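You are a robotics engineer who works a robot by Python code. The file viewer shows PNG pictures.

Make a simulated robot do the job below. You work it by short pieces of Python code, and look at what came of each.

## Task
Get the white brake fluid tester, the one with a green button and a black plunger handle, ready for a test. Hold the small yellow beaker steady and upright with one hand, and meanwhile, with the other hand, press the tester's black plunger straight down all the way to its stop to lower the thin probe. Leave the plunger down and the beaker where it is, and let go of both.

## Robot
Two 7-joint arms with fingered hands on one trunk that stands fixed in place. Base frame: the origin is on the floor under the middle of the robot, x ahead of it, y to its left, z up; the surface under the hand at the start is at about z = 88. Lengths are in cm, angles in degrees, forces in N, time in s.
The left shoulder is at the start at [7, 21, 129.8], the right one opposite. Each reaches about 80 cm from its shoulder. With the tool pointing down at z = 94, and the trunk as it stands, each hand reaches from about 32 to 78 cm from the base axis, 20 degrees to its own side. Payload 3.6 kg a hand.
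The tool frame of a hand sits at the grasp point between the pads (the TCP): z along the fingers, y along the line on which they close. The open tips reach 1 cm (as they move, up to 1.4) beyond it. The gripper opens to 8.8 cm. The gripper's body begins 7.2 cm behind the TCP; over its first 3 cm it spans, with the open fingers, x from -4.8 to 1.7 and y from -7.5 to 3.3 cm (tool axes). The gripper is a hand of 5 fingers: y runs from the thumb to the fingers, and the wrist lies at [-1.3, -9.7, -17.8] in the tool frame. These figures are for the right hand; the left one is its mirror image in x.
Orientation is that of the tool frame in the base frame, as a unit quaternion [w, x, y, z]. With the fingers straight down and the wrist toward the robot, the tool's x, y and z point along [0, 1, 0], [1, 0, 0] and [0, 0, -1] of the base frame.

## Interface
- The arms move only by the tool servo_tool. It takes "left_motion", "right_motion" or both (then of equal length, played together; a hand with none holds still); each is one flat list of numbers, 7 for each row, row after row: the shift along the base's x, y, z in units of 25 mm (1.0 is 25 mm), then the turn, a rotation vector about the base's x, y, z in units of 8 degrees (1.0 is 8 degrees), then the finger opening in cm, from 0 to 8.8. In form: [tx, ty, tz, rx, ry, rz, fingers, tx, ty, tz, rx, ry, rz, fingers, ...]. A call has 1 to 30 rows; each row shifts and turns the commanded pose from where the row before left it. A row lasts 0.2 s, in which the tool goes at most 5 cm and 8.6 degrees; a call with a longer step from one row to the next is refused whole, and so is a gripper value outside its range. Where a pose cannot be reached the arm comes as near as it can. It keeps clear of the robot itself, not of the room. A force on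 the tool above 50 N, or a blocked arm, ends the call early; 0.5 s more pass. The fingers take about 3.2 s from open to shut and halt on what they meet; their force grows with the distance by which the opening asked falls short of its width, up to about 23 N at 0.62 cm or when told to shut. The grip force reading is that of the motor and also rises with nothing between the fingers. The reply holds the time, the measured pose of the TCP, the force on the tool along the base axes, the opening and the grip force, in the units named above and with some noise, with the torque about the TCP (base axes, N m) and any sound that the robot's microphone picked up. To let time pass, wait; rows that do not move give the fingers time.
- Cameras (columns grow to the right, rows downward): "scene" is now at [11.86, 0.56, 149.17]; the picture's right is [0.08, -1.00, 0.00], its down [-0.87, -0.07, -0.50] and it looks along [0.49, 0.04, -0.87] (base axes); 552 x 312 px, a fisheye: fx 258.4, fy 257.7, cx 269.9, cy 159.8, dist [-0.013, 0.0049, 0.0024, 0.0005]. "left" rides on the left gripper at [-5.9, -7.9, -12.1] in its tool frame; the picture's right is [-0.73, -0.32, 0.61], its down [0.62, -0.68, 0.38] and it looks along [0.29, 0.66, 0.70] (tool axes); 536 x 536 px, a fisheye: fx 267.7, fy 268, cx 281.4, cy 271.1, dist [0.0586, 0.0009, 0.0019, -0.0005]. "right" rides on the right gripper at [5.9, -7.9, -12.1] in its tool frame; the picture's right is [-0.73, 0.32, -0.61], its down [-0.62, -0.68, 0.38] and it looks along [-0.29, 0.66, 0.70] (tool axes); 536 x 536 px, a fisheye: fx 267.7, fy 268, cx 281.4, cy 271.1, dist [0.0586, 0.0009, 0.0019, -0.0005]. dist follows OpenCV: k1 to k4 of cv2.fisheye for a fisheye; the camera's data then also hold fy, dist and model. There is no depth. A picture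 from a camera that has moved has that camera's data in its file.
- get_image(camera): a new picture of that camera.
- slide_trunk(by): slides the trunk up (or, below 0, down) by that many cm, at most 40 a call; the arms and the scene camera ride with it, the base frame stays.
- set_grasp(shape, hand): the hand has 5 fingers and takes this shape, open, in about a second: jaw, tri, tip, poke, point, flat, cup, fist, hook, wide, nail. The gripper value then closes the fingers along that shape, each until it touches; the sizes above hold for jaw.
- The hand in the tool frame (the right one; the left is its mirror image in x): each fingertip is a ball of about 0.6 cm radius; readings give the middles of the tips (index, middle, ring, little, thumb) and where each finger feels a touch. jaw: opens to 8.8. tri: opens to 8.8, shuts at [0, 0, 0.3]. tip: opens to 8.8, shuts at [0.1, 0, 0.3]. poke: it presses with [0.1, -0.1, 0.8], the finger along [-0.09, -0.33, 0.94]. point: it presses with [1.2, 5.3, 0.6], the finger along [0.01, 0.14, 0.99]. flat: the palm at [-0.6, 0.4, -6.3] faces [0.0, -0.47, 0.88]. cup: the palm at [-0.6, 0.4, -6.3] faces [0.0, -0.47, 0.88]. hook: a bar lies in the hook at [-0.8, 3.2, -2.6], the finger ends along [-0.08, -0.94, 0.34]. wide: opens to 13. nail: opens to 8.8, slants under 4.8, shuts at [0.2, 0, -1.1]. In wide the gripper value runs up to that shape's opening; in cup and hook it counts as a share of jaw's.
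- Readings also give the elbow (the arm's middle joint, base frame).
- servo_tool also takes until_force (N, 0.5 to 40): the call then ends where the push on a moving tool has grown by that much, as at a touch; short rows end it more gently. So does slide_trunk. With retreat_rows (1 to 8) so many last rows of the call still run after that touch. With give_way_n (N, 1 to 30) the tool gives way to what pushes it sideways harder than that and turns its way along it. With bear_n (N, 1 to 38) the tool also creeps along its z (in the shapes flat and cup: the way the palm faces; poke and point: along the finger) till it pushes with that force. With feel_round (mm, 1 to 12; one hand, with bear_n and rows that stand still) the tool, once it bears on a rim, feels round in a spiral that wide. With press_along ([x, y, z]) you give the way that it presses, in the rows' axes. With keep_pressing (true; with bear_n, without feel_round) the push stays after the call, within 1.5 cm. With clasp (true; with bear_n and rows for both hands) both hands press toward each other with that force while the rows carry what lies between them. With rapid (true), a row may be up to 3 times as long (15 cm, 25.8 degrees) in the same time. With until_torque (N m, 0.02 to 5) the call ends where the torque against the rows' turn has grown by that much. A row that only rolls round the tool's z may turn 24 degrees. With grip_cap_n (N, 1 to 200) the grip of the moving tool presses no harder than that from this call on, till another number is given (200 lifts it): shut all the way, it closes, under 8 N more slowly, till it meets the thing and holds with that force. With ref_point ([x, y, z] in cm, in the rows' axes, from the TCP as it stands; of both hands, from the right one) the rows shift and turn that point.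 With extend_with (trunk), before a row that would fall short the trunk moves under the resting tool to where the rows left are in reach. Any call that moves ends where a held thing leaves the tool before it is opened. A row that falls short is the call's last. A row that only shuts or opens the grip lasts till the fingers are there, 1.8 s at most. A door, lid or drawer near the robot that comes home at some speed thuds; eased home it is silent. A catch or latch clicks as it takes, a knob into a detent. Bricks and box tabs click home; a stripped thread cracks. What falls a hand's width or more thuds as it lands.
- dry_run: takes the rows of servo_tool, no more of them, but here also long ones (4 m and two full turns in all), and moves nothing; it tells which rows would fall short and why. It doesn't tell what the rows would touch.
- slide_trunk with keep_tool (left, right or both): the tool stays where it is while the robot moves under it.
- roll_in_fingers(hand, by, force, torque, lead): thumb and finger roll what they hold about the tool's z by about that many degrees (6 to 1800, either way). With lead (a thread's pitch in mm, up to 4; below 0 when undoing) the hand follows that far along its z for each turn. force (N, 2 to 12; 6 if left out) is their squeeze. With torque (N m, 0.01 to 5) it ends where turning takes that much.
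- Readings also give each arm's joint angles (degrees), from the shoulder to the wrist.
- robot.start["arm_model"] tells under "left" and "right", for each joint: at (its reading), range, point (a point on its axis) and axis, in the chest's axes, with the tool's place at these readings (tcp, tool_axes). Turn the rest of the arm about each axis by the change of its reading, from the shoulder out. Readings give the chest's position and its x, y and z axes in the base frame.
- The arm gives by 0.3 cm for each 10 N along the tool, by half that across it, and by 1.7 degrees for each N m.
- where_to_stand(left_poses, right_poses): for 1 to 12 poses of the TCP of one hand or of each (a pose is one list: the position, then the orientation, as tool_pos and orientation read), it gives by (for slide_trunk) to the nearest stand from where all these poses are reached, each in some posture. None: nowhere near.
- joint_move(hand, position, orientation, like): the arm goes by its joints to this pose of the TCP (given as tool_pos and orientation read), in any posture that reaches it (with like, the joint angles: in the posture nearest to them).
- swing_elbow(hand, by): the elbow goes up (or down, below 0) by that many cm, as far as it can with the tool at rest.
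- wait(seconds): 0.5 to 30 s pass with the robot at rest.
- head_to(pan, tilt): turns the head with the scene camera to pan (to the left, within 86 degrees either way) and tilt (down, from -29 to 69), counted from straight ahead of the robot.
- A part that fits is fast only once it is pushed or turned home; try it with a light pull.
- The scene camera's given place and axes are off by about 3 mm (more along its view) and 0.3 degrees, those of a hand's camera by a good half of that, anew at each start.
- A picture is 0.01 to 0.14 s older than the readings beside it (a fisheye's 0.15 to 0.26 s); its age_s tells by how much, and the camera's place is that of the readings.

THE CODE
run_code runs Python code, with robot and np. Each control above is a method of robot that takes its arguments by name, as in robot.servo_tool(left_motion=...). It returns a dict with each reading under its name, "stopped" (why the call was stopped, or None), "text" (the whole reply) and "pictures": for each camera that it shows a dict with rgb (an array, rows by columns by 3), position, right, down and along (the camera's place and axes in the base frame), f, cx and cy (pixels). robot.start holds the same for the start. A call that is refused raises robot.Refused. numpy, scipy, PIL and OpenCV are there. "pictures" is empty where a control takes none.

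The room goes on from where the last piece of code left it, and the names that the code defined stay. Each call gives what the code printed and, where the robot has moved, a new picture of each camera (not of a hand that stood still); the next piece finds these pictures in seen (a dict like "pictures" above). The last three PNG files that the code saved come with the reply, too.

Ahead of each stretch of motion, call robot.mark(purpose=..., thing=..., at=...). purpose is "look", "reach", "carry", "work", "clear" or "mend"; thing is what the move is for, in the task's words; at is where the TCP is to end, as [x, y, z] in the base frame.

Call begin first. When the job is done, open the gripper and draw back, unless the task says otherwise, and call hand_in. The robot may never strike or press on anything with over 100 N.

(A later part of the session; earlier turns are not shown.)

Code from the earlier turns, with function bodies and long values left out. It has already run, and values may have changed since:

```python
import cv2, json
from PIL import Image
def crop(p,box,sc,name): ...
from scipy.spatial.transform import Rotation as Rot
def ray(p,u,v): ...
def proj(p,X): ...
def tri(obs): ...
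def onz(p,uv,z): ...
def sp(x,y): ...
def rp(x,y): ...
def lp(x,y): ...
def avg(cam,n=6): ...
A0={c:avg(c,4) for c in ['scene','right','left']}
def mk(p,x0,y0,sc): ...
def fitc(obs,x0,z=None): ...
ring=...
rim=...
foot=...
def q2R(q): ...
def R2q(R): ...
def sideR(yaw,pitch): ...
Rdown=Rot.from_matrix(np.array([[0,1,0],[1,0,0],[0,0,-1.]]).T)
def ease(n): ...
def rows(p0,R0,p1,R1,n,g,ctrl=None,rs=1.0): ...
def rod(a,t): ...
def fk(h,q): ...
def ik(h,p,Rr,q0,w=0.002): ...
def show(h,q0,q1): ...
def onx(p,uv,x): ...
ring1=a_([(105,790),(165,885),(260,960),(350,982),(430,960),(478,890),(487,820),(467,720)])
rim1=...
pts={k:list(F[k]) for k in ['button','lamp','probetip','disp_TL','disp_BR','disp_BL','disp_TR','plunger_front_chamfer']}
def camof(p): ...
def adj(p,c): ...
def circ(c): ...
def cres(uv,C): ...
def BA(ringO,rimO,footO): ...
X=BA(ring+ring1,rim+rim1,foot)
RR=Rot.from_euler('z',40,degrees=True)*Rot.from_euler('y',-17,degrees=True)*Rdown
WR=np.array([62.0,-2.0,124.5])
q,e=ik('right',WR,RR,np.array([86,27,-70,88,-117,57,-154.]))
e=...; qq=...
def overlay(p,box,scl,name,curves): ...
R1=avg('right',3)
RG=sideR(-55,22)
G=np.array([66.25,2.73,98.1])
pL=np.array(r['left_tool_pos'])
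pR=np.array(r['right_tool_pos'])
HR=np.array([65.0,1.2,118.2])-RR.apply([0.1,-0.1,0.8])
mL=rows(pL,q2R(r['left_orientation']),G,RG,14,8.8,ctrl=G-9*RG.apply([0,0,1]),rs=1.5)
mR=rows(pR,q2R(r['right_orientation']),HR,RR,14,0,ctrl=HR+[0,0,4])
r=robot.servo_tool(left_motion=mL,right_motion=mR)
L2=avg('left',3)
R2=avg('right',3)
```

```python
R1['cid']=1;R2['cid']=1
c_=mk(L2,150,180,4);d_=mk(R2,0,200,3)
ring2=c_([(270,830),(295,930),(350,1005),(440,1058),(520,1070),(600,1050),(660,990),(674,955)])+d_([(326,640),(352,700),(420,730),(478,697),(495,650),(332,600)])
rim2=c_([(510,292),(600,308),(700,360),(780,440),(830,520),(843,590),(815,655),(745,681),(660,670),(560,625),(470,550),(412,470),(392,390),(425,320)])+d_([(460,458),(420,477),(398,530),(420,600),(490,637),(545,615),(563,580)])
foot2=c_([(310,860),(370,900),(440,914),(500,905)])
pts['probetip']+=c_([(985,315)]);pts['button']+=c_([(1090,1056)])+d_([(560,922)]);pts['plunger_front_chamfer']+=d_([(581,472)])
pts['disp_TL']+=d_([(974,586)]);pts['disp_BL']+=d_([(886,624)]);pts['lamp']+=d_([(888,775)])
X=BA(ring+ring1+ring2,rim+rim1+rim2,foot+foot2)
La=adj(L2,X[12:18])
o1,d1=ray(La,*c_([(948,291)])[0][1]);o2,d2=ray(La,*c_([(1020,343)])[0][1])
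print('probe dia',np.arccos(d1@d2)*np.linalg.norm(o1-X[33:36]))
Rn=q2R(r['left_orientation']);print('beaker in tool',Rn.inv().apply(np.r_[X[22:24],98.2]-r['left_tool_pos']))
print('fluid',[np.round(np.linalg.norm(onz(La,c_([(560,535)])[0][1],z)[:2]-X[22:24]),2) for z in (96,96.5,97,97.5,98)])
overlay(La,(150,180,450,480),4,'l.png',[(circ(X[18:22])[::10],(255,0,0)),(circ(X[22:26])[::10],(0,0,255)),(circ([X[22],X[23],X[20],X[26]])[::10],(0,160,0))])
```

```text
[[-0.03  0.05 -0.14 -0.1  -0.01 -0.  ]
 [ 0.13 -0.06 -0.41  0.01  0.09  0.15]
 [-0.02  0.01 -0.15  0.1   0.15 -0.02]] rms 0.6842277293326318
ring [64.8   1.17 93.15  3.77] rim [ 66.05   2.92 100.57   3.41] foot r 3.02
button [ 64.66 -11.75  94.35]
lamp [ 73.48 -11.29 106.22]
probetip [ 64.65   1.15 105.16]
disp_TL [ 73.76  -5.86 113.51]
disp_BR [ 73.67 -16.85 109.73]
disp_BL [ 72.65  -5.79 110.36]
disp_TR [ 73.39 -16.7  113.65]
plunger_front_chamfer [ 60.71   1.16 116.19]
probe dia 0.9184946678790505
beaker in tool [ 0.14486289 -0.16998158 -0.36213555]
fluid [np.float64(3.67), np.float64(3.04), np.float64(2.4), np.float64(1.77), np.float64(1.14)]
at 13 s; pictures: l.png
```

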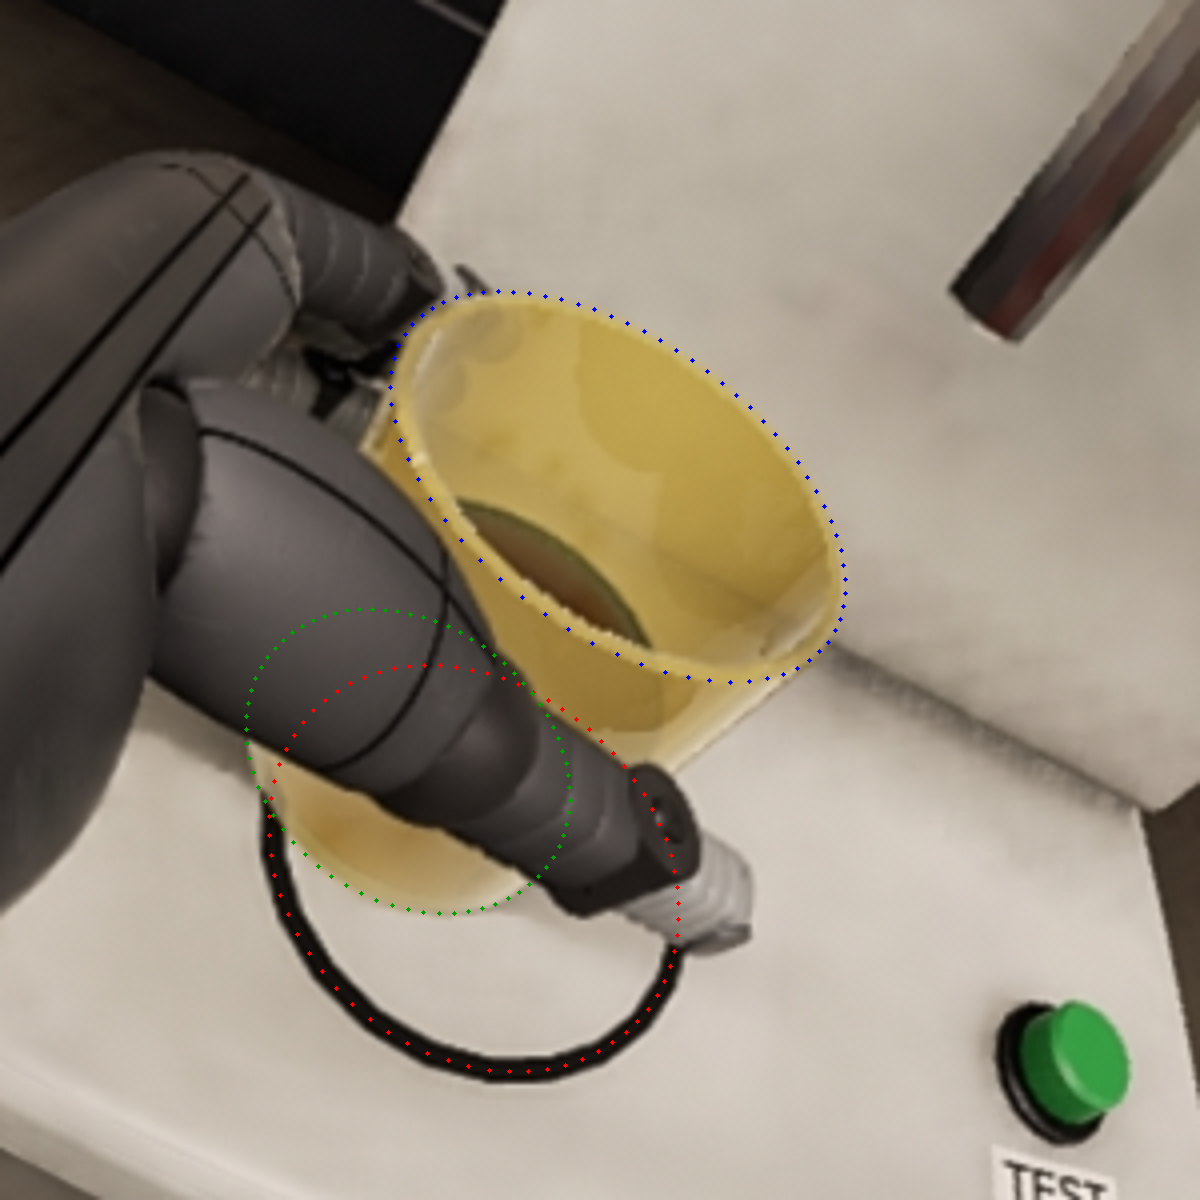

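```python
m=[-0.14/2.5,-0.08/2.5,0,0,0,0,7.6]+[0,0,0,0,0,0,0]*3
r=robot.servo_tool(left_motion=m,grip_cap_n=7)
print(r['text'])
L3=avg('left',3);La=adj(L3,X[12:18])
overlay(La,(150,180,450,480),4,'l.png',[(circ(X[18:22])[::10],(255,0,0)),(circ(X[22:26])[::10],(0,0,255)),(circ([X[22],X[23],X[20],X[26]])[::10],(0,160,0))])
```

```text
clock: 14.6
left_tool_pos: [66.2, 2.6, 98.06]
left_orientation: [0.497, 0.384, 0.734, -0.259]
left_wrist_force: [-1.1, -0.5, -0.7]
left_mean force: [0.02, 0.14, 0.0]
left_wrist_torque: [0.01, 0.01, -0.01]
left_finger_gap: 5.68
left_grasp_force: 7.2
left_shape: jaw
left_fingertips: [[-0.49, 3.5, 0.28], [0.86, 3.57, 0.34], [2.26, 3.33, -0.04], [3.52, 3.11, -0.97], [0.01, -3.65, 0.17]]
left_touch: [[-0.4, 3.13, 0.24], [0.93, 3.0, 0.37], [2.27, 2.96, 0.0], -, [-0.03, -3.13, 0.15]]
left_joint angles: [25.9, 10.3, -33.9, 79.1, -9.4, -27.0, 109.4]
left_elbow: [22.27, 24.74, 103.29]
right_tool_pos: [64.66, 1.01, 119.09]
right_orientation: [0.063, 0.419, 0.896, 0.134]
right_wrist_force: [0.1, -0.1, 0.0]
right_mean force: [0.04, 0.11, -0.21]
right_wrist_torque: [0.01, -0.04, 0.01]
right_finger_gap: 0.01
right_grasp_force: 0.1
right_shape: poke
right_fingertips: [[0.17, 0.01, 0.14], [-0.66, -0.33, -3.96], [-2.02, -0.56, -4.64], [-3.2, -0.76, -5.18], [0.65, -0.31, -3.44]]
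right_joint angles: [82.3, 24.6, -71.7, 83.2, -115.9, 52.3, -159.7]
right_elbow: [35.87, -31.41, 126.98]
left joints allow a turn about the tool's z of: [90.0, -140.0]
trunk travel left (down, up): [-83.4, 10.6]
chest position: [0.47, -0.09, 129.78]
chest axes: [[1.0, 0.0, -0.0033], [0.0, 1.0, 0.0001], [0.0033, -0.0001, 1.0]]
head pan, tilt: [4.6, 60.2]
at 15 s; pictures: scene, left, l.png
```

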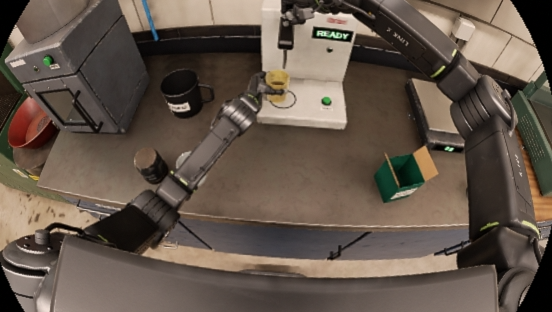

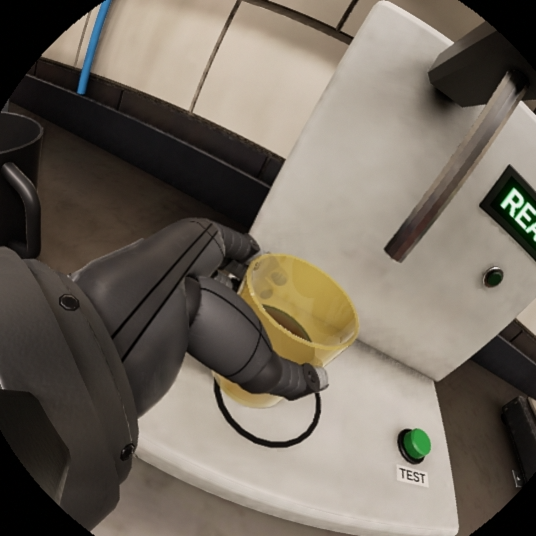

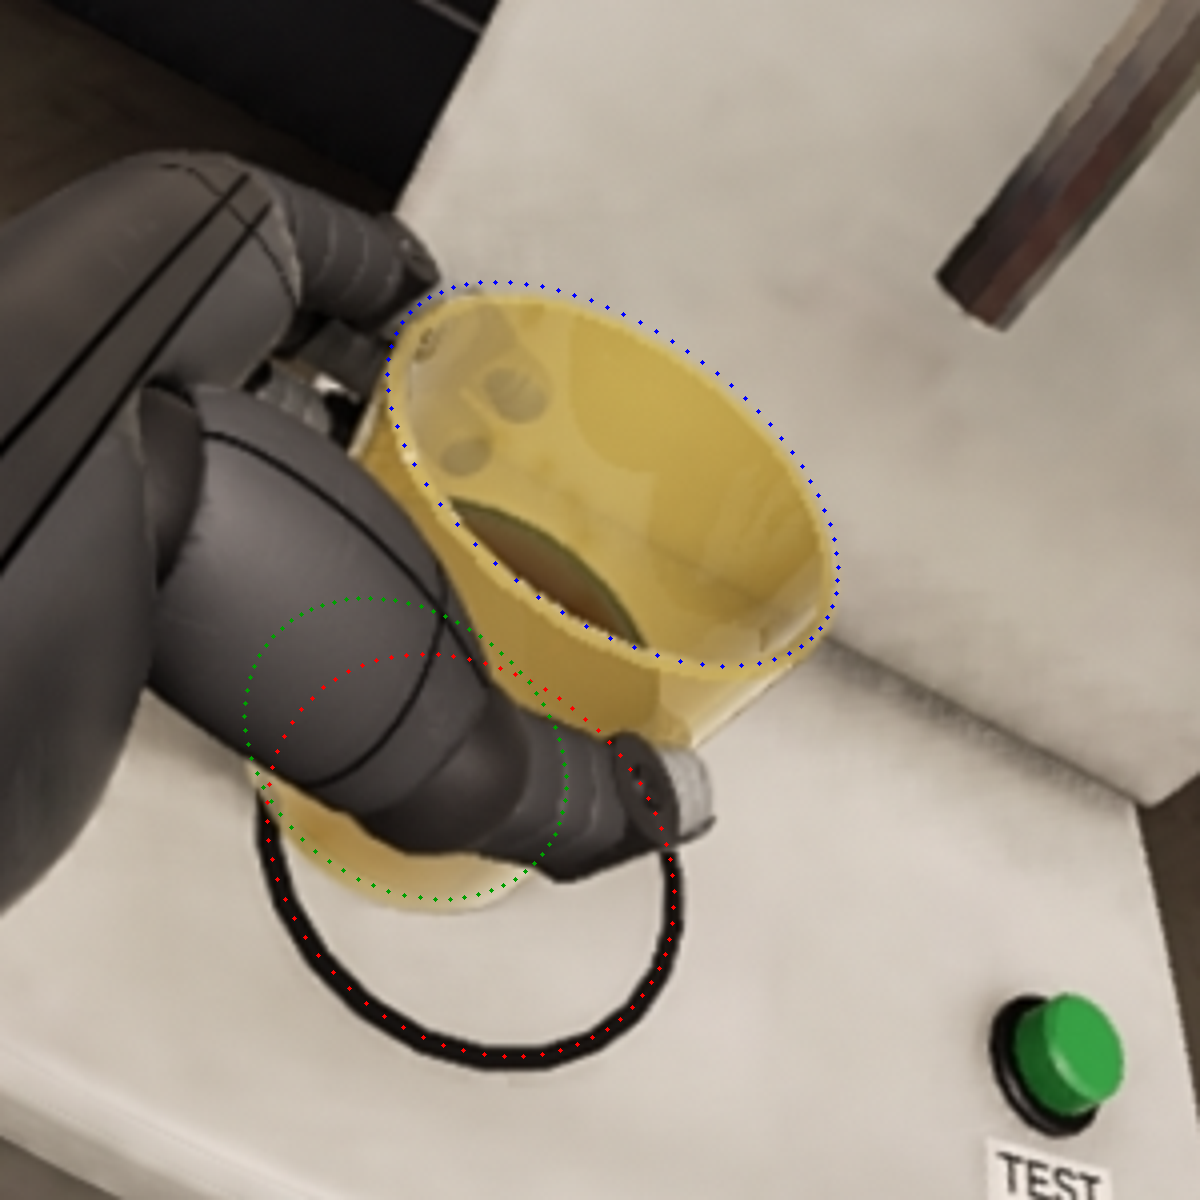

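```python
pL=np.array(r['left_tool_pos']);G2=pL+[-0.64,-0.97,0.03]
robot.mark(purpose='work',thing='small yellow beaker',at=[float(x) for x in G2])
r=robot.servo_tool(left_motion=rows(pL,RG,G2,RG,5,0))
print(r['text'])
L4=avg('left',3);La=adj(L4,X[12:18]);B=np.array([65.31,1.92])
overlay(La,(150,180,450,480),4,'l.png',[(circ(X[18:22])[::10],(255,0,0)),(circ([*B,X[24],X[25]])[::10],(0,0,255)),(circ([*B,X[20],X[26]])[::10],(0,160,0))])
```

```text
clock: 16.0
left_tool_pos: [65.61, 1.71, 98.04]
left_orientation: [0.497, 0.384, 0.734, -0.259]
left_wrist_force: [1.0, 0.1, 0.0]
left_wrist_torque: [0.0, -0.04, 0.0]
left_finger_gap: 5.67
left_grasp_force: 7.1
left_shape: jaw
left_fingertips: [[-0.49, 3.5, 0.28], [0.86, 3.57, 0.34], [2.26, 3.33, -0.04], [3.52, 3.11, -0.97], [0.01, -3.65, 0.17]]
left_touch: [[-0.5, 3.13, 0.3], [0.89, 2.93, 0.37], [2.29, 2.89, -0.03], -, [0.03, -3.14, 0.1]]
left_joint angles: [24.7, 9.0, -33.5, 80.3, -11.1, -27.9, 109.4]
left_elbow: [21.97, 24.21, 102.98]
right_tool_pos: [64.67, 1.01, 119.08]
right_orientation: [0.063, 0.419, 0.896, 0.134]
right_wrist_force: [0.2, -0.4, 0.4]
right_wrist_torque: [0.0, 0.01, 0.0]
right_finger_gap: 0.01
right_grasp_force: 0.2
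right_shape: poke
right_fingertips: [[0.17, 0.01, 0.14], [-0.66, -0.33, -3.96], [-2.02, -0.56, -4.64], [-3.2, -0.76, -5.18], [0.65, -0.31, -3.44]]
right_joint angles: [82.3, 24.6, -71.7, 83.2, -115.9, 52.3, -159.7]
right_elbow: [35.87, -31.41, 126.98]
left joints allow a turn about the tool's z of: [100.0, -150.0]
trunk travel left (down, up): [-83.4, 10.6]
chest position: [0.48, -0.09, 129.78]
chest axes: [[1.0, 0.0, -0.0034], [0.0, 1.0, 0.0002], [0.0034, -0.0002, 1.0]]
head pan, tilt: [4.6, 60.2]
at 16 s; pictures: scene, left, l.png
```

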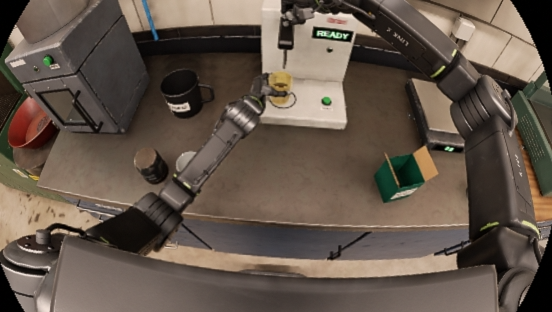

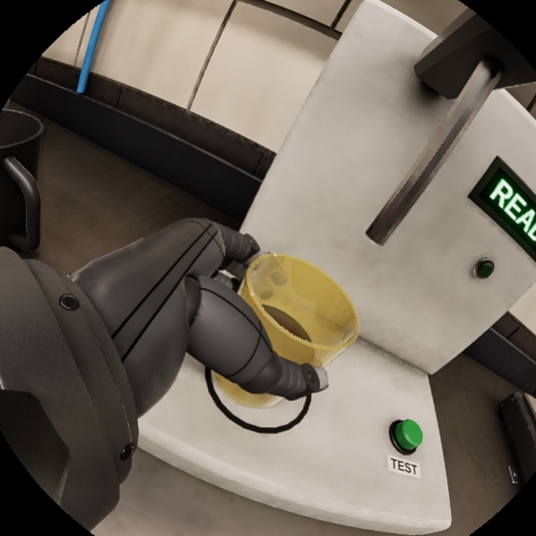

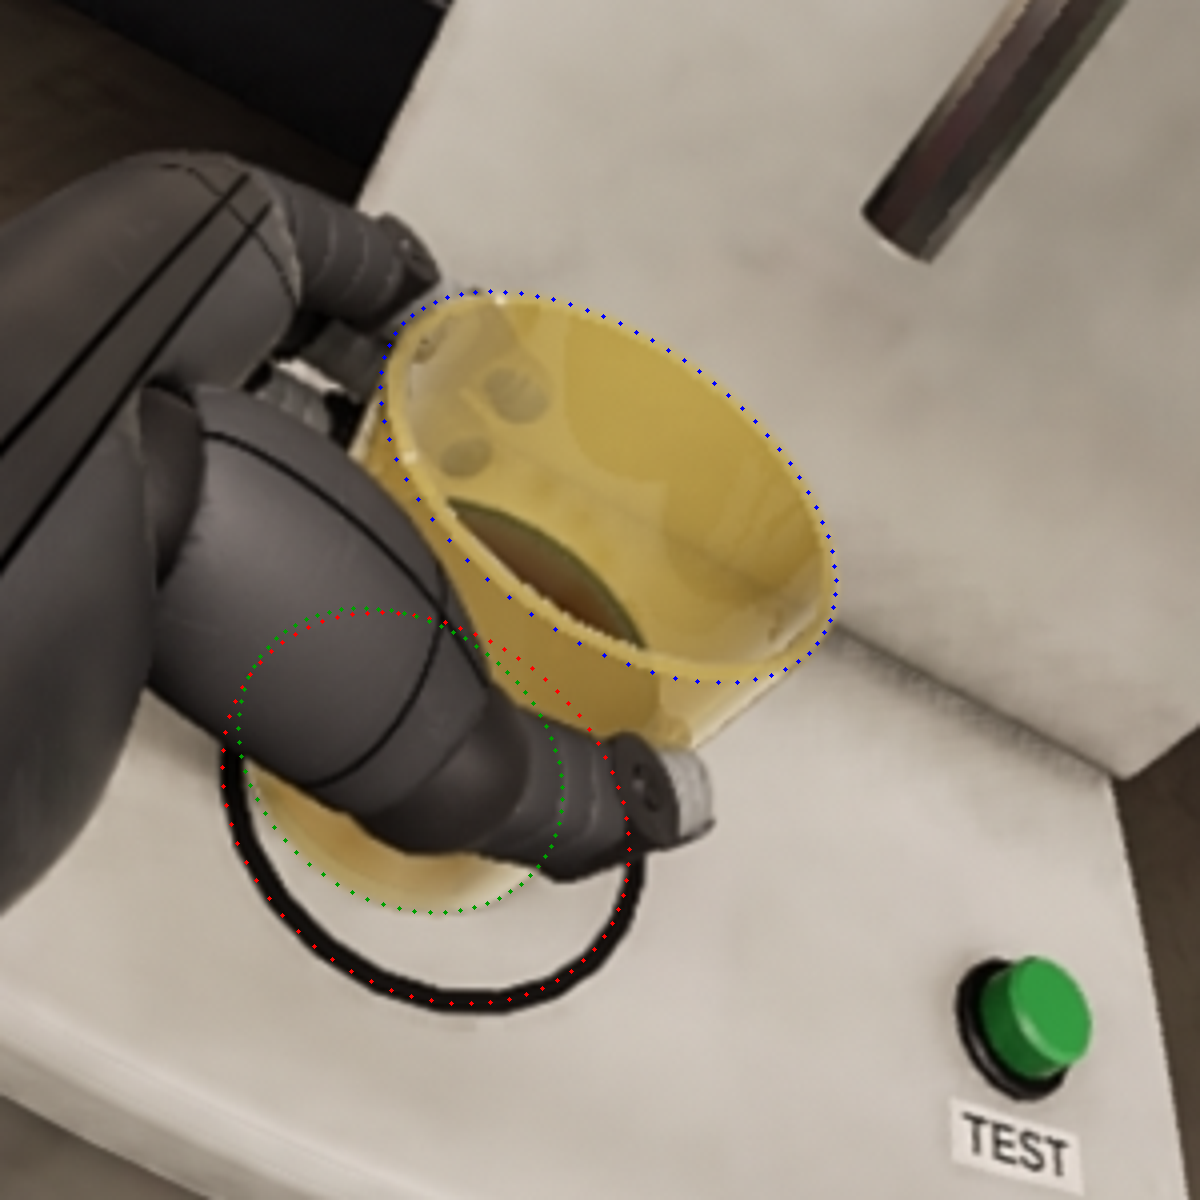

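```python
robot.mark(purpose='work',thing='black plunger',at=[64.7,1.0,107.0])
keys=['stopped','clock','right_tool_pos','right_wrist_force','right_fingertips','right_touch','left_tool_pos','left_wrist_force','left_grasp_force']
def brief(r):
    print({k:r.get(k) for k in keys});print([l for l in r['text'].split('\n') if 'sound' in l.lower() or 'hear' in l.lower()])
r=robot.servo_tool(right_motion=[0,0,-0.2,0,0,0,0]*15,until_force=18)
brief(r)
if r['stopped'] is None and r['right_wrist_force'][2]>0.8:
    r=robot.servo_tool(right_motion=[0,0,-0.1,0,0,0,0]*26,until_force=8)
print(r['text'])
```

```text
{'stopped': None, 'clock': 19.6, 'right_tool_pos': [64.63, 1.08, 111.73], 'right_wrist_force': [0.2, 0.2, 2.7], 'right_fingertips': [[0.16, 0.14, 0.15], [-0.66, -0.33, -3.96], [-2.02, -0.56, -4.64], [-3.2, -0.76, -5.18], [0.65, -0.31, -3.44]], 'right_touch': [[0.36, 0.21, 0.87], None, None, None, None], 'left_tool_pos': [65.6, 1.71, 98.05], 'left_wrist_force': [0.4, 0.2, 0.0], 'left_grasp_force': 6.8}
[]
clock: 24.8
left_tool_pos: [65.59, 1.69, 98.05]
left_orientation: [0.497, 0.384, 0.734, -0.259]
left_wrist_force: [0.7, 0.2, -0.1]
left_wrist_torque: [0.01, 0.01, 0.01]
left_finger_gap: 5.54
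left_grasp_force: 6.9
left_shape: jaw
left_fingertips: [[-0.49, 3.5, 0.28], [0.9, 3.51, 0.31], [2.26, 3.33, -0.04], [3.52, 3.11, -0.97], [0.01, -3.65, 0.17]]
left_touch: [[-0.5, 3.18, 0.25], [0.91, 3.07, 0.28], [2.29, 2.88, 0.02], -, [0.03, -3.19, 0.14]]
left_joint angles: [24.8, 8.9, -33.5, 80.2, -11.1, -27.9, 109.3]
left_elbow: [22.1, 24.01, 103.13]
right_tool_pos: [64.58, 0.96, 106.75]
right_orientation: [0.063, 0.419, 0.896, 0.134]
right_wrist_force: [-0.1, -0.1, 3.2]
right_wrist_torque: [-0.01, 0.06, 0.02]
right_finger_gap: 0.01
right_grasp_force: 0.1
right_shape: poke
right_fingertips: [[0.29, -0.49, -0.06], [-0.66, -0.33, -3.96], [-2.02, -0.56, -4.64], [-3.2, -0.76, -5.18], [0.65, -0.31, -3.44]]
right_touch: [[0.51, -0.45, 0.73], -, -, -, -]
right_joint angles: [70.9, 24.5, -76.6, 80.9, -125.7, 40.4, -158.0]
right_elbow: [34.69, -31.02, 121.07]
right joints allow a turn about the tool's z of: [120.0, -10.0]
trunk travel left (down, up): [-83.4, 10.6]
chest position: [0.41, -0.11, 129.77]
chest axes: [[1.0, 0.0, -0.0028], [0.0, 1.0, 0.0003], [0.0028, -0.0003, 1.0]]
head pan, tilt: [4.6, 60.2]
stopped in row 23 (right hand): the force on the tool changed by as much as was asked; the commanded pose now lies on the row's line, as far along as the tool got
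at 25 s; pictures: scene, right
```

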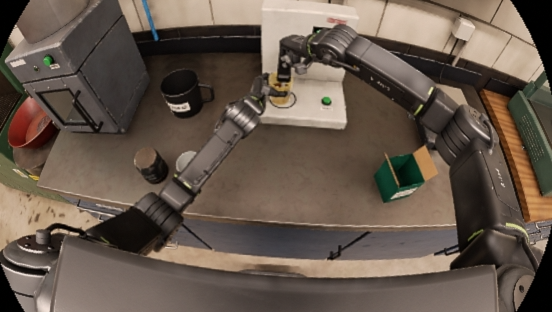

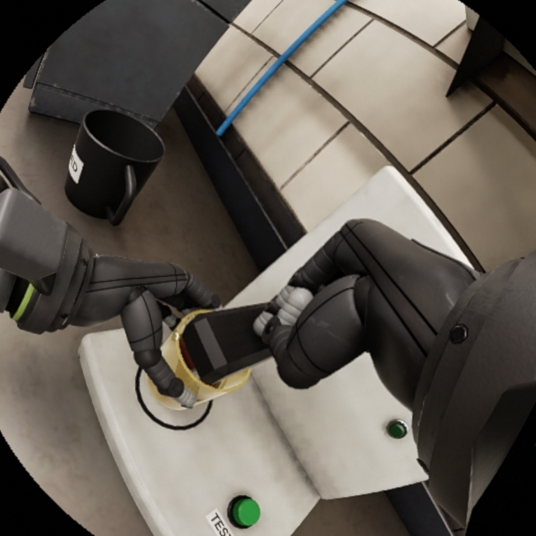

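```python
L5=avg('left',3);La=adj(L5,X[12:18]);S5=avg('scene',3)
overlay(La,(100,100,536,536),3,'l.png',[(circ([*B,X[24],X[25]])[::10],(0,0,255)),(np.array([[64.68,1.16,z] for z in np.arange(94,107,1.)]),(255,0,0))])
crop(S5,(220,0,380,140),7,'s.png')
```

```text
at 25 s; pictures: l.png, s.png
```

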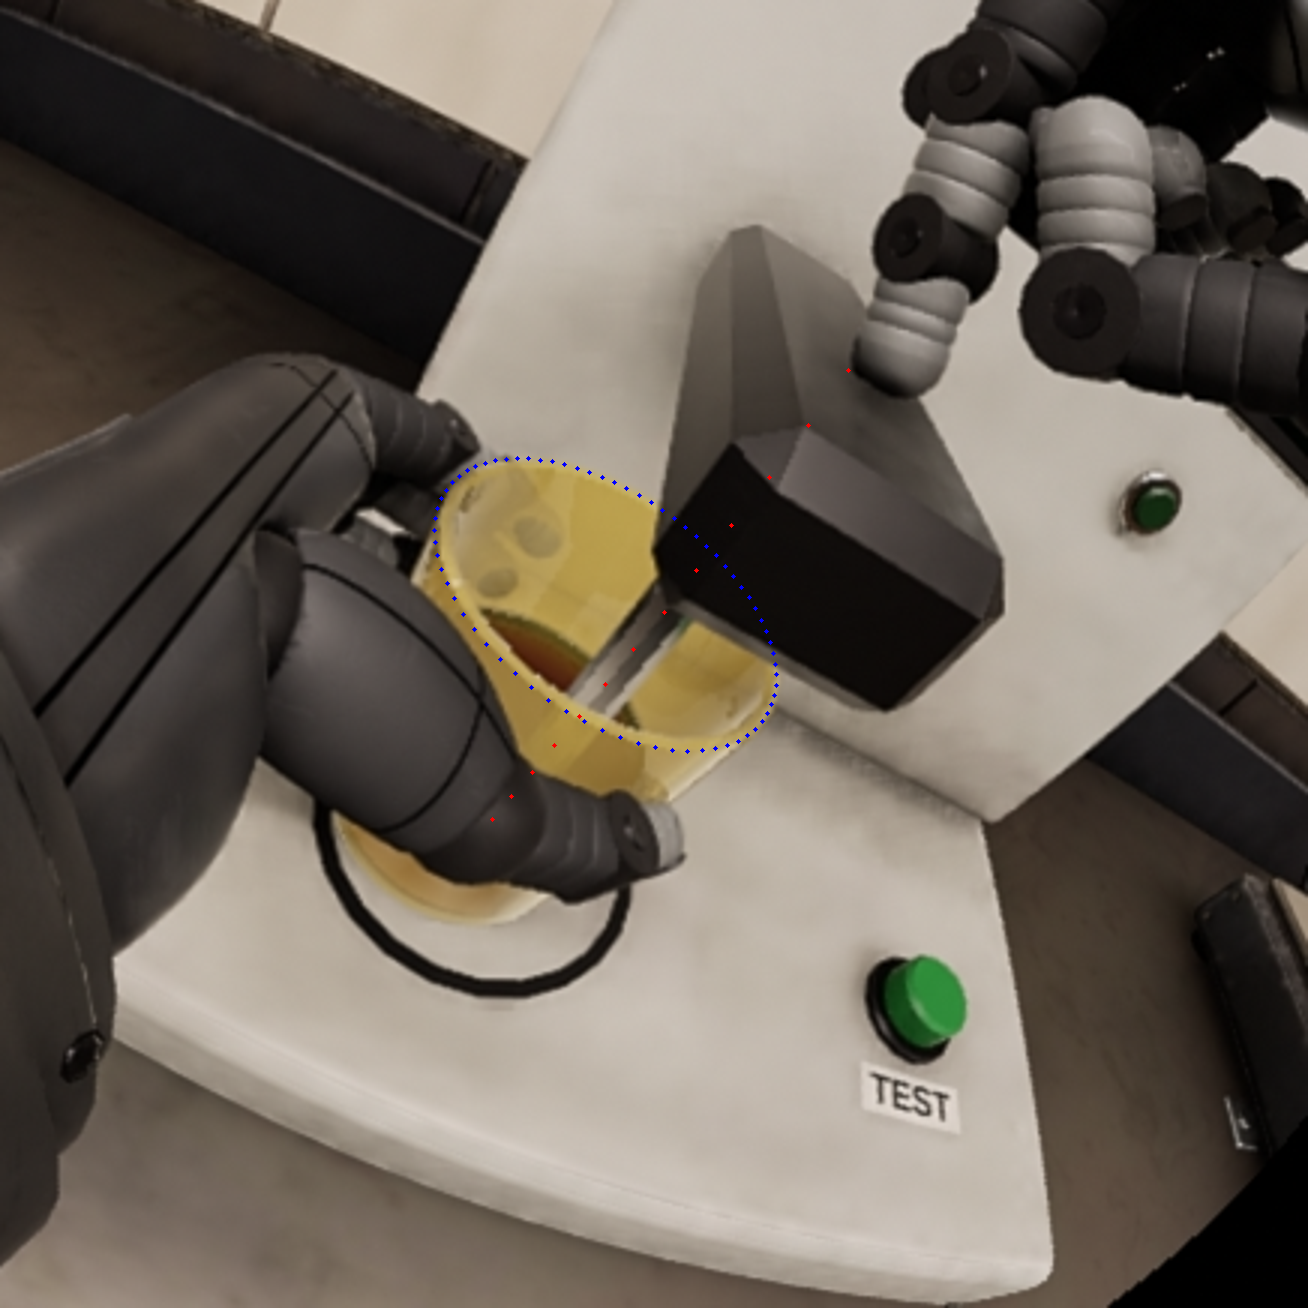

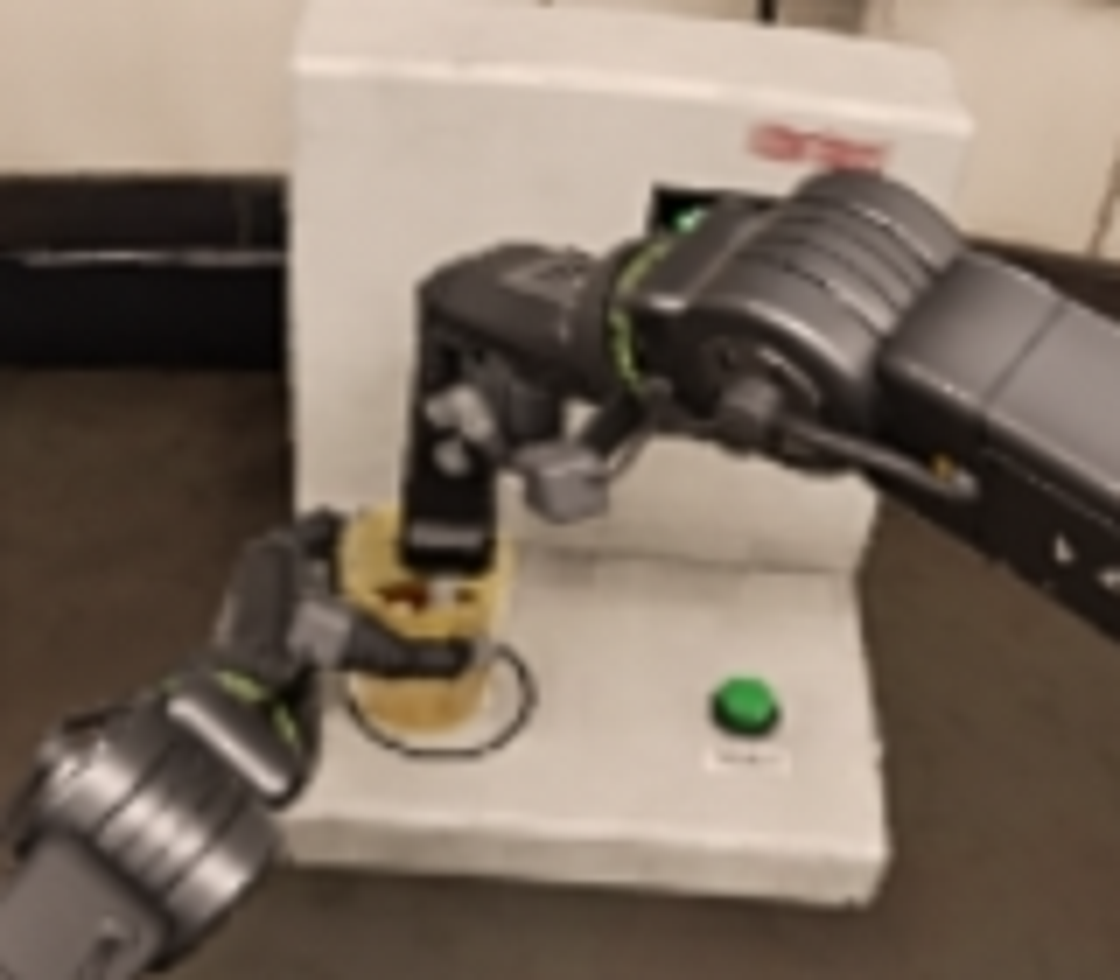

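```python
r=robot.servo_tool(right_motion=[0,0,-0.05,0,0,0,0]*5+[0,0,0,0,0,0,0]*2,until_force=18)
brief(r);print(r.get('right_mean force'))
L6=avg('left',3);La6=adj(L6,X[12:18])
overlay(La6,(100,100,536,536),3,'l.png',[(circ([*B,X[24],X[25]])[::10],(0,0,255))])
def shift(a,b,box):
    g=lambda p:cv2.cvtColor(p['rgb'].astype(np.float32),cv2.COLOR_RGB2GRAY)
    t=g(a)[box[1]:box[3],box[0]:box[2]];m=cv2.matchTemplate(g(b),t,cv2.TM_CCOEFF_NORMED);_,v,_,l=cv2.minMaxLoc(m);return l[0]-box[0],l[1]-box[1],round(v,2)
print('plunger px shift',shift(L5,L6,(315,245,440,345)),'button',shift(L5,L6,(380,410,430,480)))
print('chamfer',onx(La,(100+895/3-.5,100+525/3-.5),60.71))
```

```text
{'stopped': None, 'clock': 26.4, 'right_tool_pos': [64.55, 0.96, 106.75], 'right_wrist_force': [1.5, -1.6, 14.8], 'right_fingertips': [[0.25, -0.62, -0.01], [-0.66, -0.33, -3.96], [-2.02, -0.56, -4.64], [-3.2, -0.76, -5.18], [0.65, -0.31, -3.44]], 'right_touch': [[0.45, -0.47, 0.64], None, None, None, None], 'left_tool_pos': [65.46, 1.62, 98.05], 'left_wrist_force': [0.6, 0.9, -0.3], 'left_grasp_force': 7.1}
[]
[1.58, -1.48, 13.95]
plunger px shift (-1, -1, 0.99) button (0, -1, 0.99)
chamfer [ 60.71         1.07809344 105.82252338]
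at 26 s; pictures: scene, l.png
```

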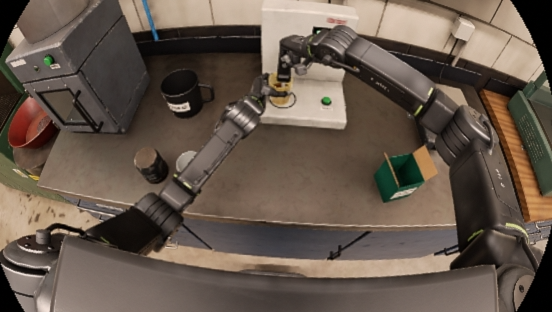

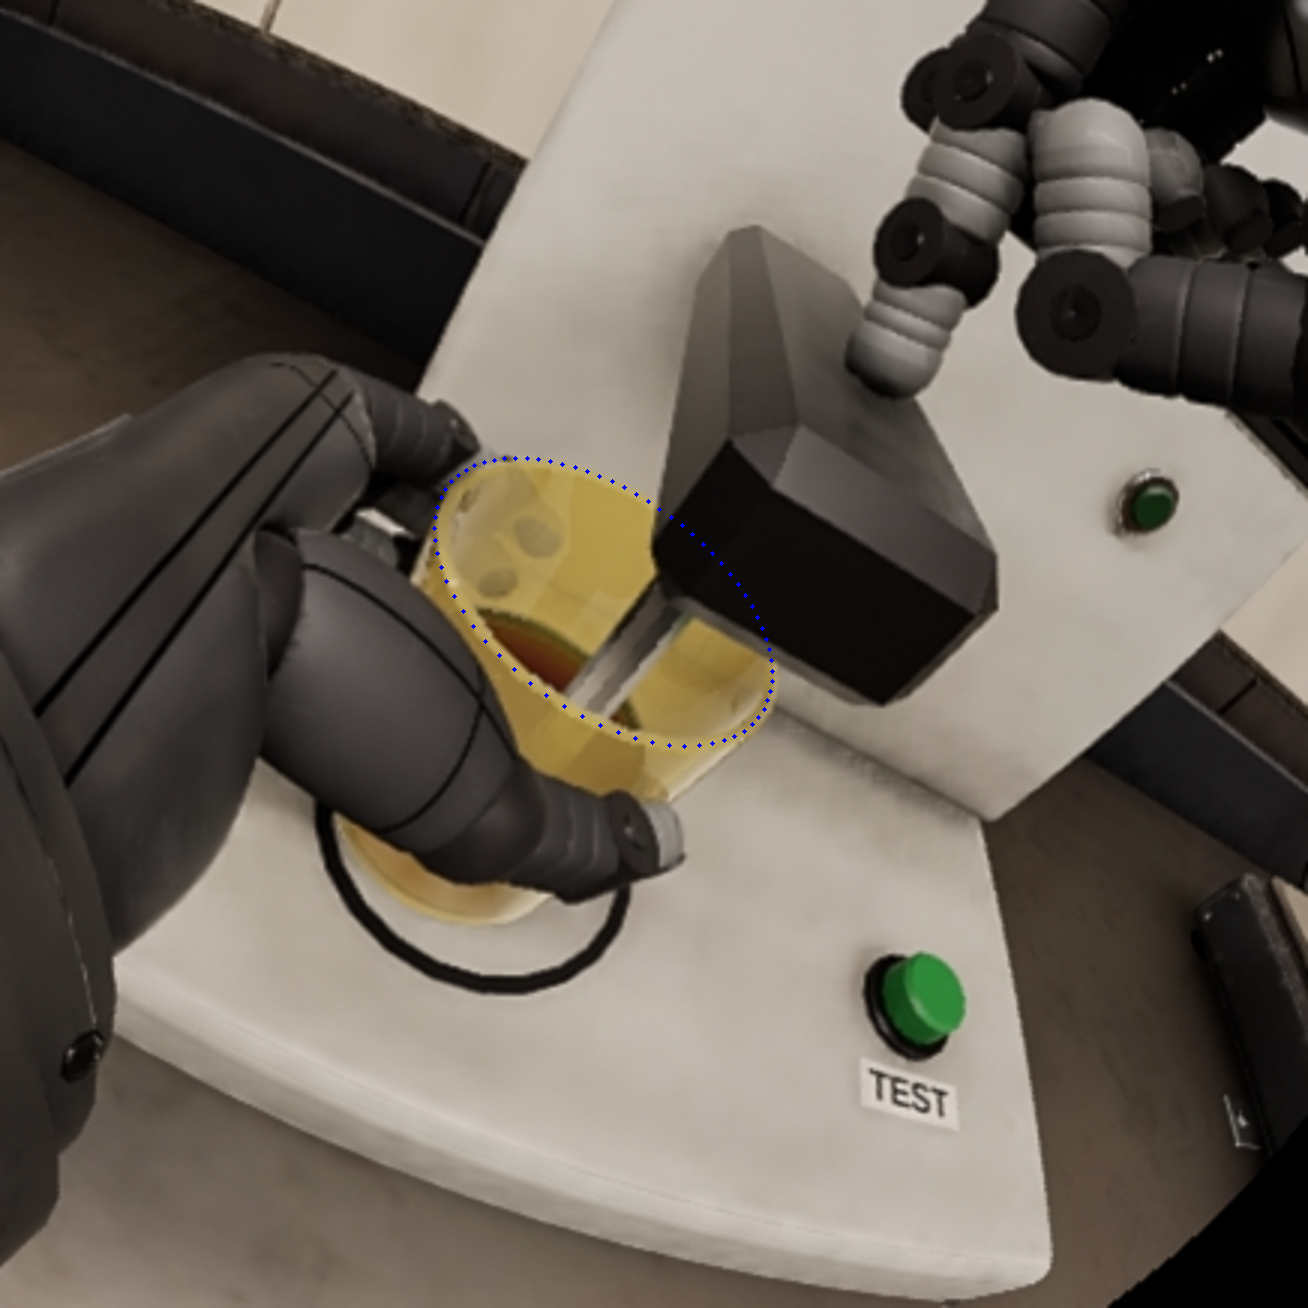

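```python
pR=np.array(r['right_tool_pos'])-[0,0,0.6];ER=np.array([55,-11,119.])
mR=rows(pR,RR,ER,RR,11,0,ctrl=pR+[0,0,11])
for i in range(4,11): mR[7*i+6]=8.8
d=robot.dry_run(right_motion=mR)['text'];print(d)
if d.startswith('every row'):
    robot.mark(purpose='clear',thing='black plunger',at=[float(x) for x in ER])
    r=robot.servo_tool(right_motion=mR);print(r['text'])
    L7=avg('left',3);print('plunger px shift',shift(L5,L7,(315,245,440,345)),'button',shift(L5,L7,(380,410,430,480)))
    overlay(adj(L7,X[12:18]),(100,100,536,536),3,'l.png',[(circ([*B,X[24],X[25]])[::10],(0,0,255)),(np.array([[60.71,1.08,105.82]]),(255,0,0))])
```

```text
every row is in reach
right fingertips at the last pose, as now bent (base frame): [[54.5, -11.0, 118.8], [54.5, -12.4, 122.7], [55.0, -13.7, 123.2], [55.5, -14.7, 123.7], [53.8, -11.2, 122.1]]
clock: 29.3
left_tool_pos: [65.58, 1.61, 98.1]
left_orientation: [0.497, 0.384, 0.734, -0.259]
left_wrist_force: [-0.8, 0.3, -0.5]
left_wrist_torque: [-0.01, 0.01, -0.02]
left_finger_gap: 5.54
left_grasp_force: 6.5
left_shape: jaw
left_fingertips: [[-0.49, 3.5, 0.28], [0.9, 3.51, 0.31], [2.26, 3.33, -0.04], [3.52, 3.11, -0.97], [0.01, -3.65, 0.17]]
left_touch: [[-0.59, 3.12, 0.17], [0.93, 2.99, 0.24], [2.21, 2.87, -0.03], -, [0.04, -3.22, 0.13]]
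left_joint angles: [24.8, 8.9, -33.5, 80.2, -11.1, -27.8, 109.3]
left_elbow: [22.1, 24.01, 103.13]
right_tool_pos: [55.13, -10.89, 118.92]
right_orientation: [0.06, 0.418, 0.897, 0.134]
right_wrist_force: [0.0, 0.1, 0.0]
right_wrist_torque: [0.01, -0.01, 0.03]
right_finger_gap: 0.01
right_grasp_force: 0.1
right_shape: poke
right_fingertips: [[0.16, 0.01, 0.3], [-0.66, -0.33, -3.96], [-2.02, -0.56, -4.64], [-3.2, -0.76, -5.18], [0.65, -0.31, -3.44]]
right_joint angles: [78.2, 53.0, -68.9, 113.6, -111.3, 52.6, -156.4]
right_elbow: [27.33, -43.82, 126.55]
right joints allow a turn about the tool's z of: [150.0, -10.0]
trunk travel left (down, up): [-83.4, 10.6]
chest position: [0.36, -0.15, 129.77]
chest axes: [[1.0, 0.0, -0.003], [0.0, 1.0, 0.0007], [0.003, -0.0007, 1.0]]
head pan, tilt: [4.6, 60.2]
plunger px shift (-1, -1, 0.99) button (0, 0, 0.99)
at 29 s; pictures: scene, right, l.png
```

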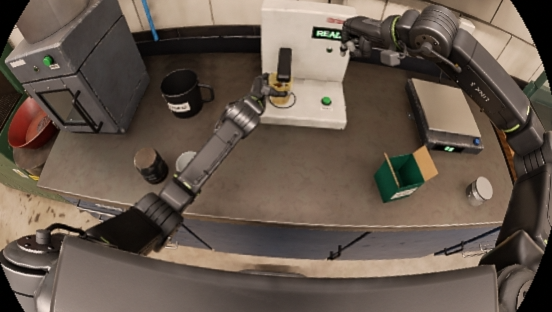

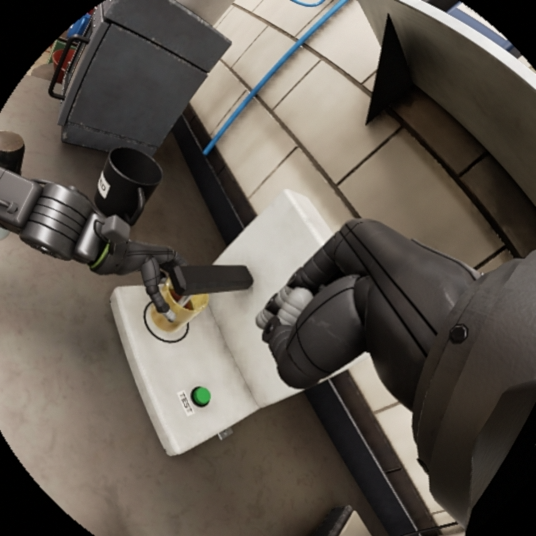

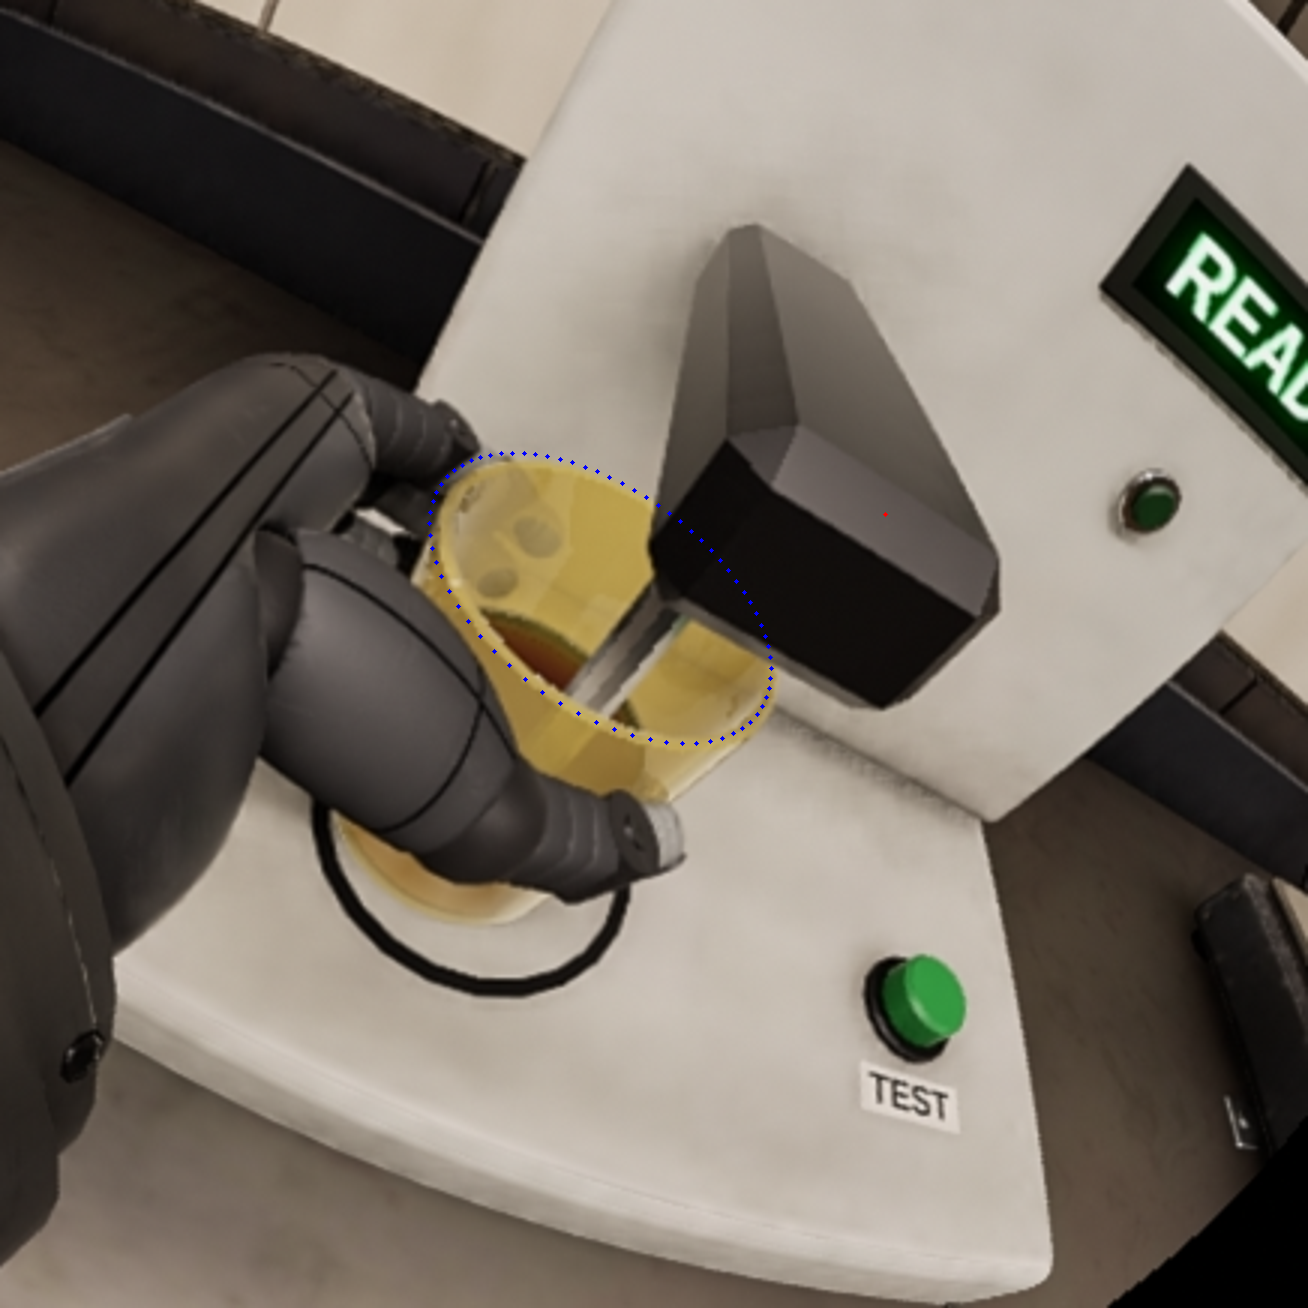

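```python
pL=np.array(r['left_tool_pos']);zt=RG.apply([0,0,1]);EL=pL-17*zt+[-0.5,0,4]
mL=[0,0,0,0,0,0,8.8]+rows(pL,RG,EL,RG,12,8.8,ctrl=pL-9*zt)
d=robot.dry_run(left_motion=mL)['text'];print(EL,d)
if d.startswith('every row'):
    robot.mark(purpose='clear',thing='small yellow beaker',at=[float(x) for x in EL])
    r=robot.servo_tool(left_motion=mL);print(r['text'])
    L8=avg('left',3);S8=avg('scene',4)
    overlay(adj(L8,X[12:18]),(250,180,536,510),4,'l.png',[(circ([*B,X[24],X[25]])[::15],(0,0,255)),(np.array([[60.71,1.08,105.82]]),(255,0,0))])
    Image.fromarray(np.vstack([A0['scene']['rgb'],S8['rgb']]).astype(np.uint8)).resize((1104,1248),Image.BICUBIC).save('s.png')
```

```text
[ 56.03921621  14.52157735 108.46831209] every row is in reach
left fingertips at the last pose, as now bent (base frame): [[59.2, 16.2, 108.8], [58.9, 16.6, 107.5], [58.3, 17.2, 106.3], [57.3, 18.2, 105.6], [53.2, 12.4, 108.4]]
clock: 33.2
left_tool_pos: [56.18, 14.6, 108.5]
left_orientation: [0.497, 0.384, 0.734, -0.259]
left_wrist_force: [0.7, 0.2, -0.5]
left_wrist_torque: [0.04, -0.01, 0.02]
left_finger_gap: 8.16
left_grasp_force: 0.0
left_shape: jaw
left_fingertips: [[-0.5, 4.82, 0.29], [0.9, 5.03, 0.4], [2.31, 4.99, -0.03], [3.46, 4.83, -1.64], [0.06, -5.04, 0.02]]
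left_joint angles: [13.1, 38.8, -25.2, 119.9, 9.8, -43.1, 109.6]
left_elbow: [15.48, 39.29, 106.42]
right_tool_pos: [55.09, -10.76, 118.97]
right_orientation: [0.06, 0.418, 0.897, 0.134]
right_wrist_force: [-0.3, -0.5, -1.0]
right_wrist_torque: [-0.01, 0.04, -0.02]
right_finger_gap: 0.01
right_grasp_force: 0.1
right_shape: poke
right_fingertips: [[0.16, 0.01, 0.3], [-0.66, -0.33, -3.96], [-2.02, -0.56, -4.64], [-3.2, -0.76, -5.18], [0.65, -0.31, -3.44]]
right_joint angles: [78.2, 52.8, -69.0, 113.4, -111.4, 52.6, -156.4]
right_elbow: [27.6, -43.99, 126.46]
left joints allow a turn about the tool's z of: [340.0, -100.0]
trunk travel left (down, up): [-83.4, 10.6]
chest position: [0.26, 0.02, 129.77]
chest axes: [[1.0, 0.0, -0.0025], [0.0, 1.0, 0.0], [0.0025, 0.0, 1.0]]
head pan, tilt: [4.6, 60.2]
at 35 s; pictures: scene, left, l.png, s.png
```

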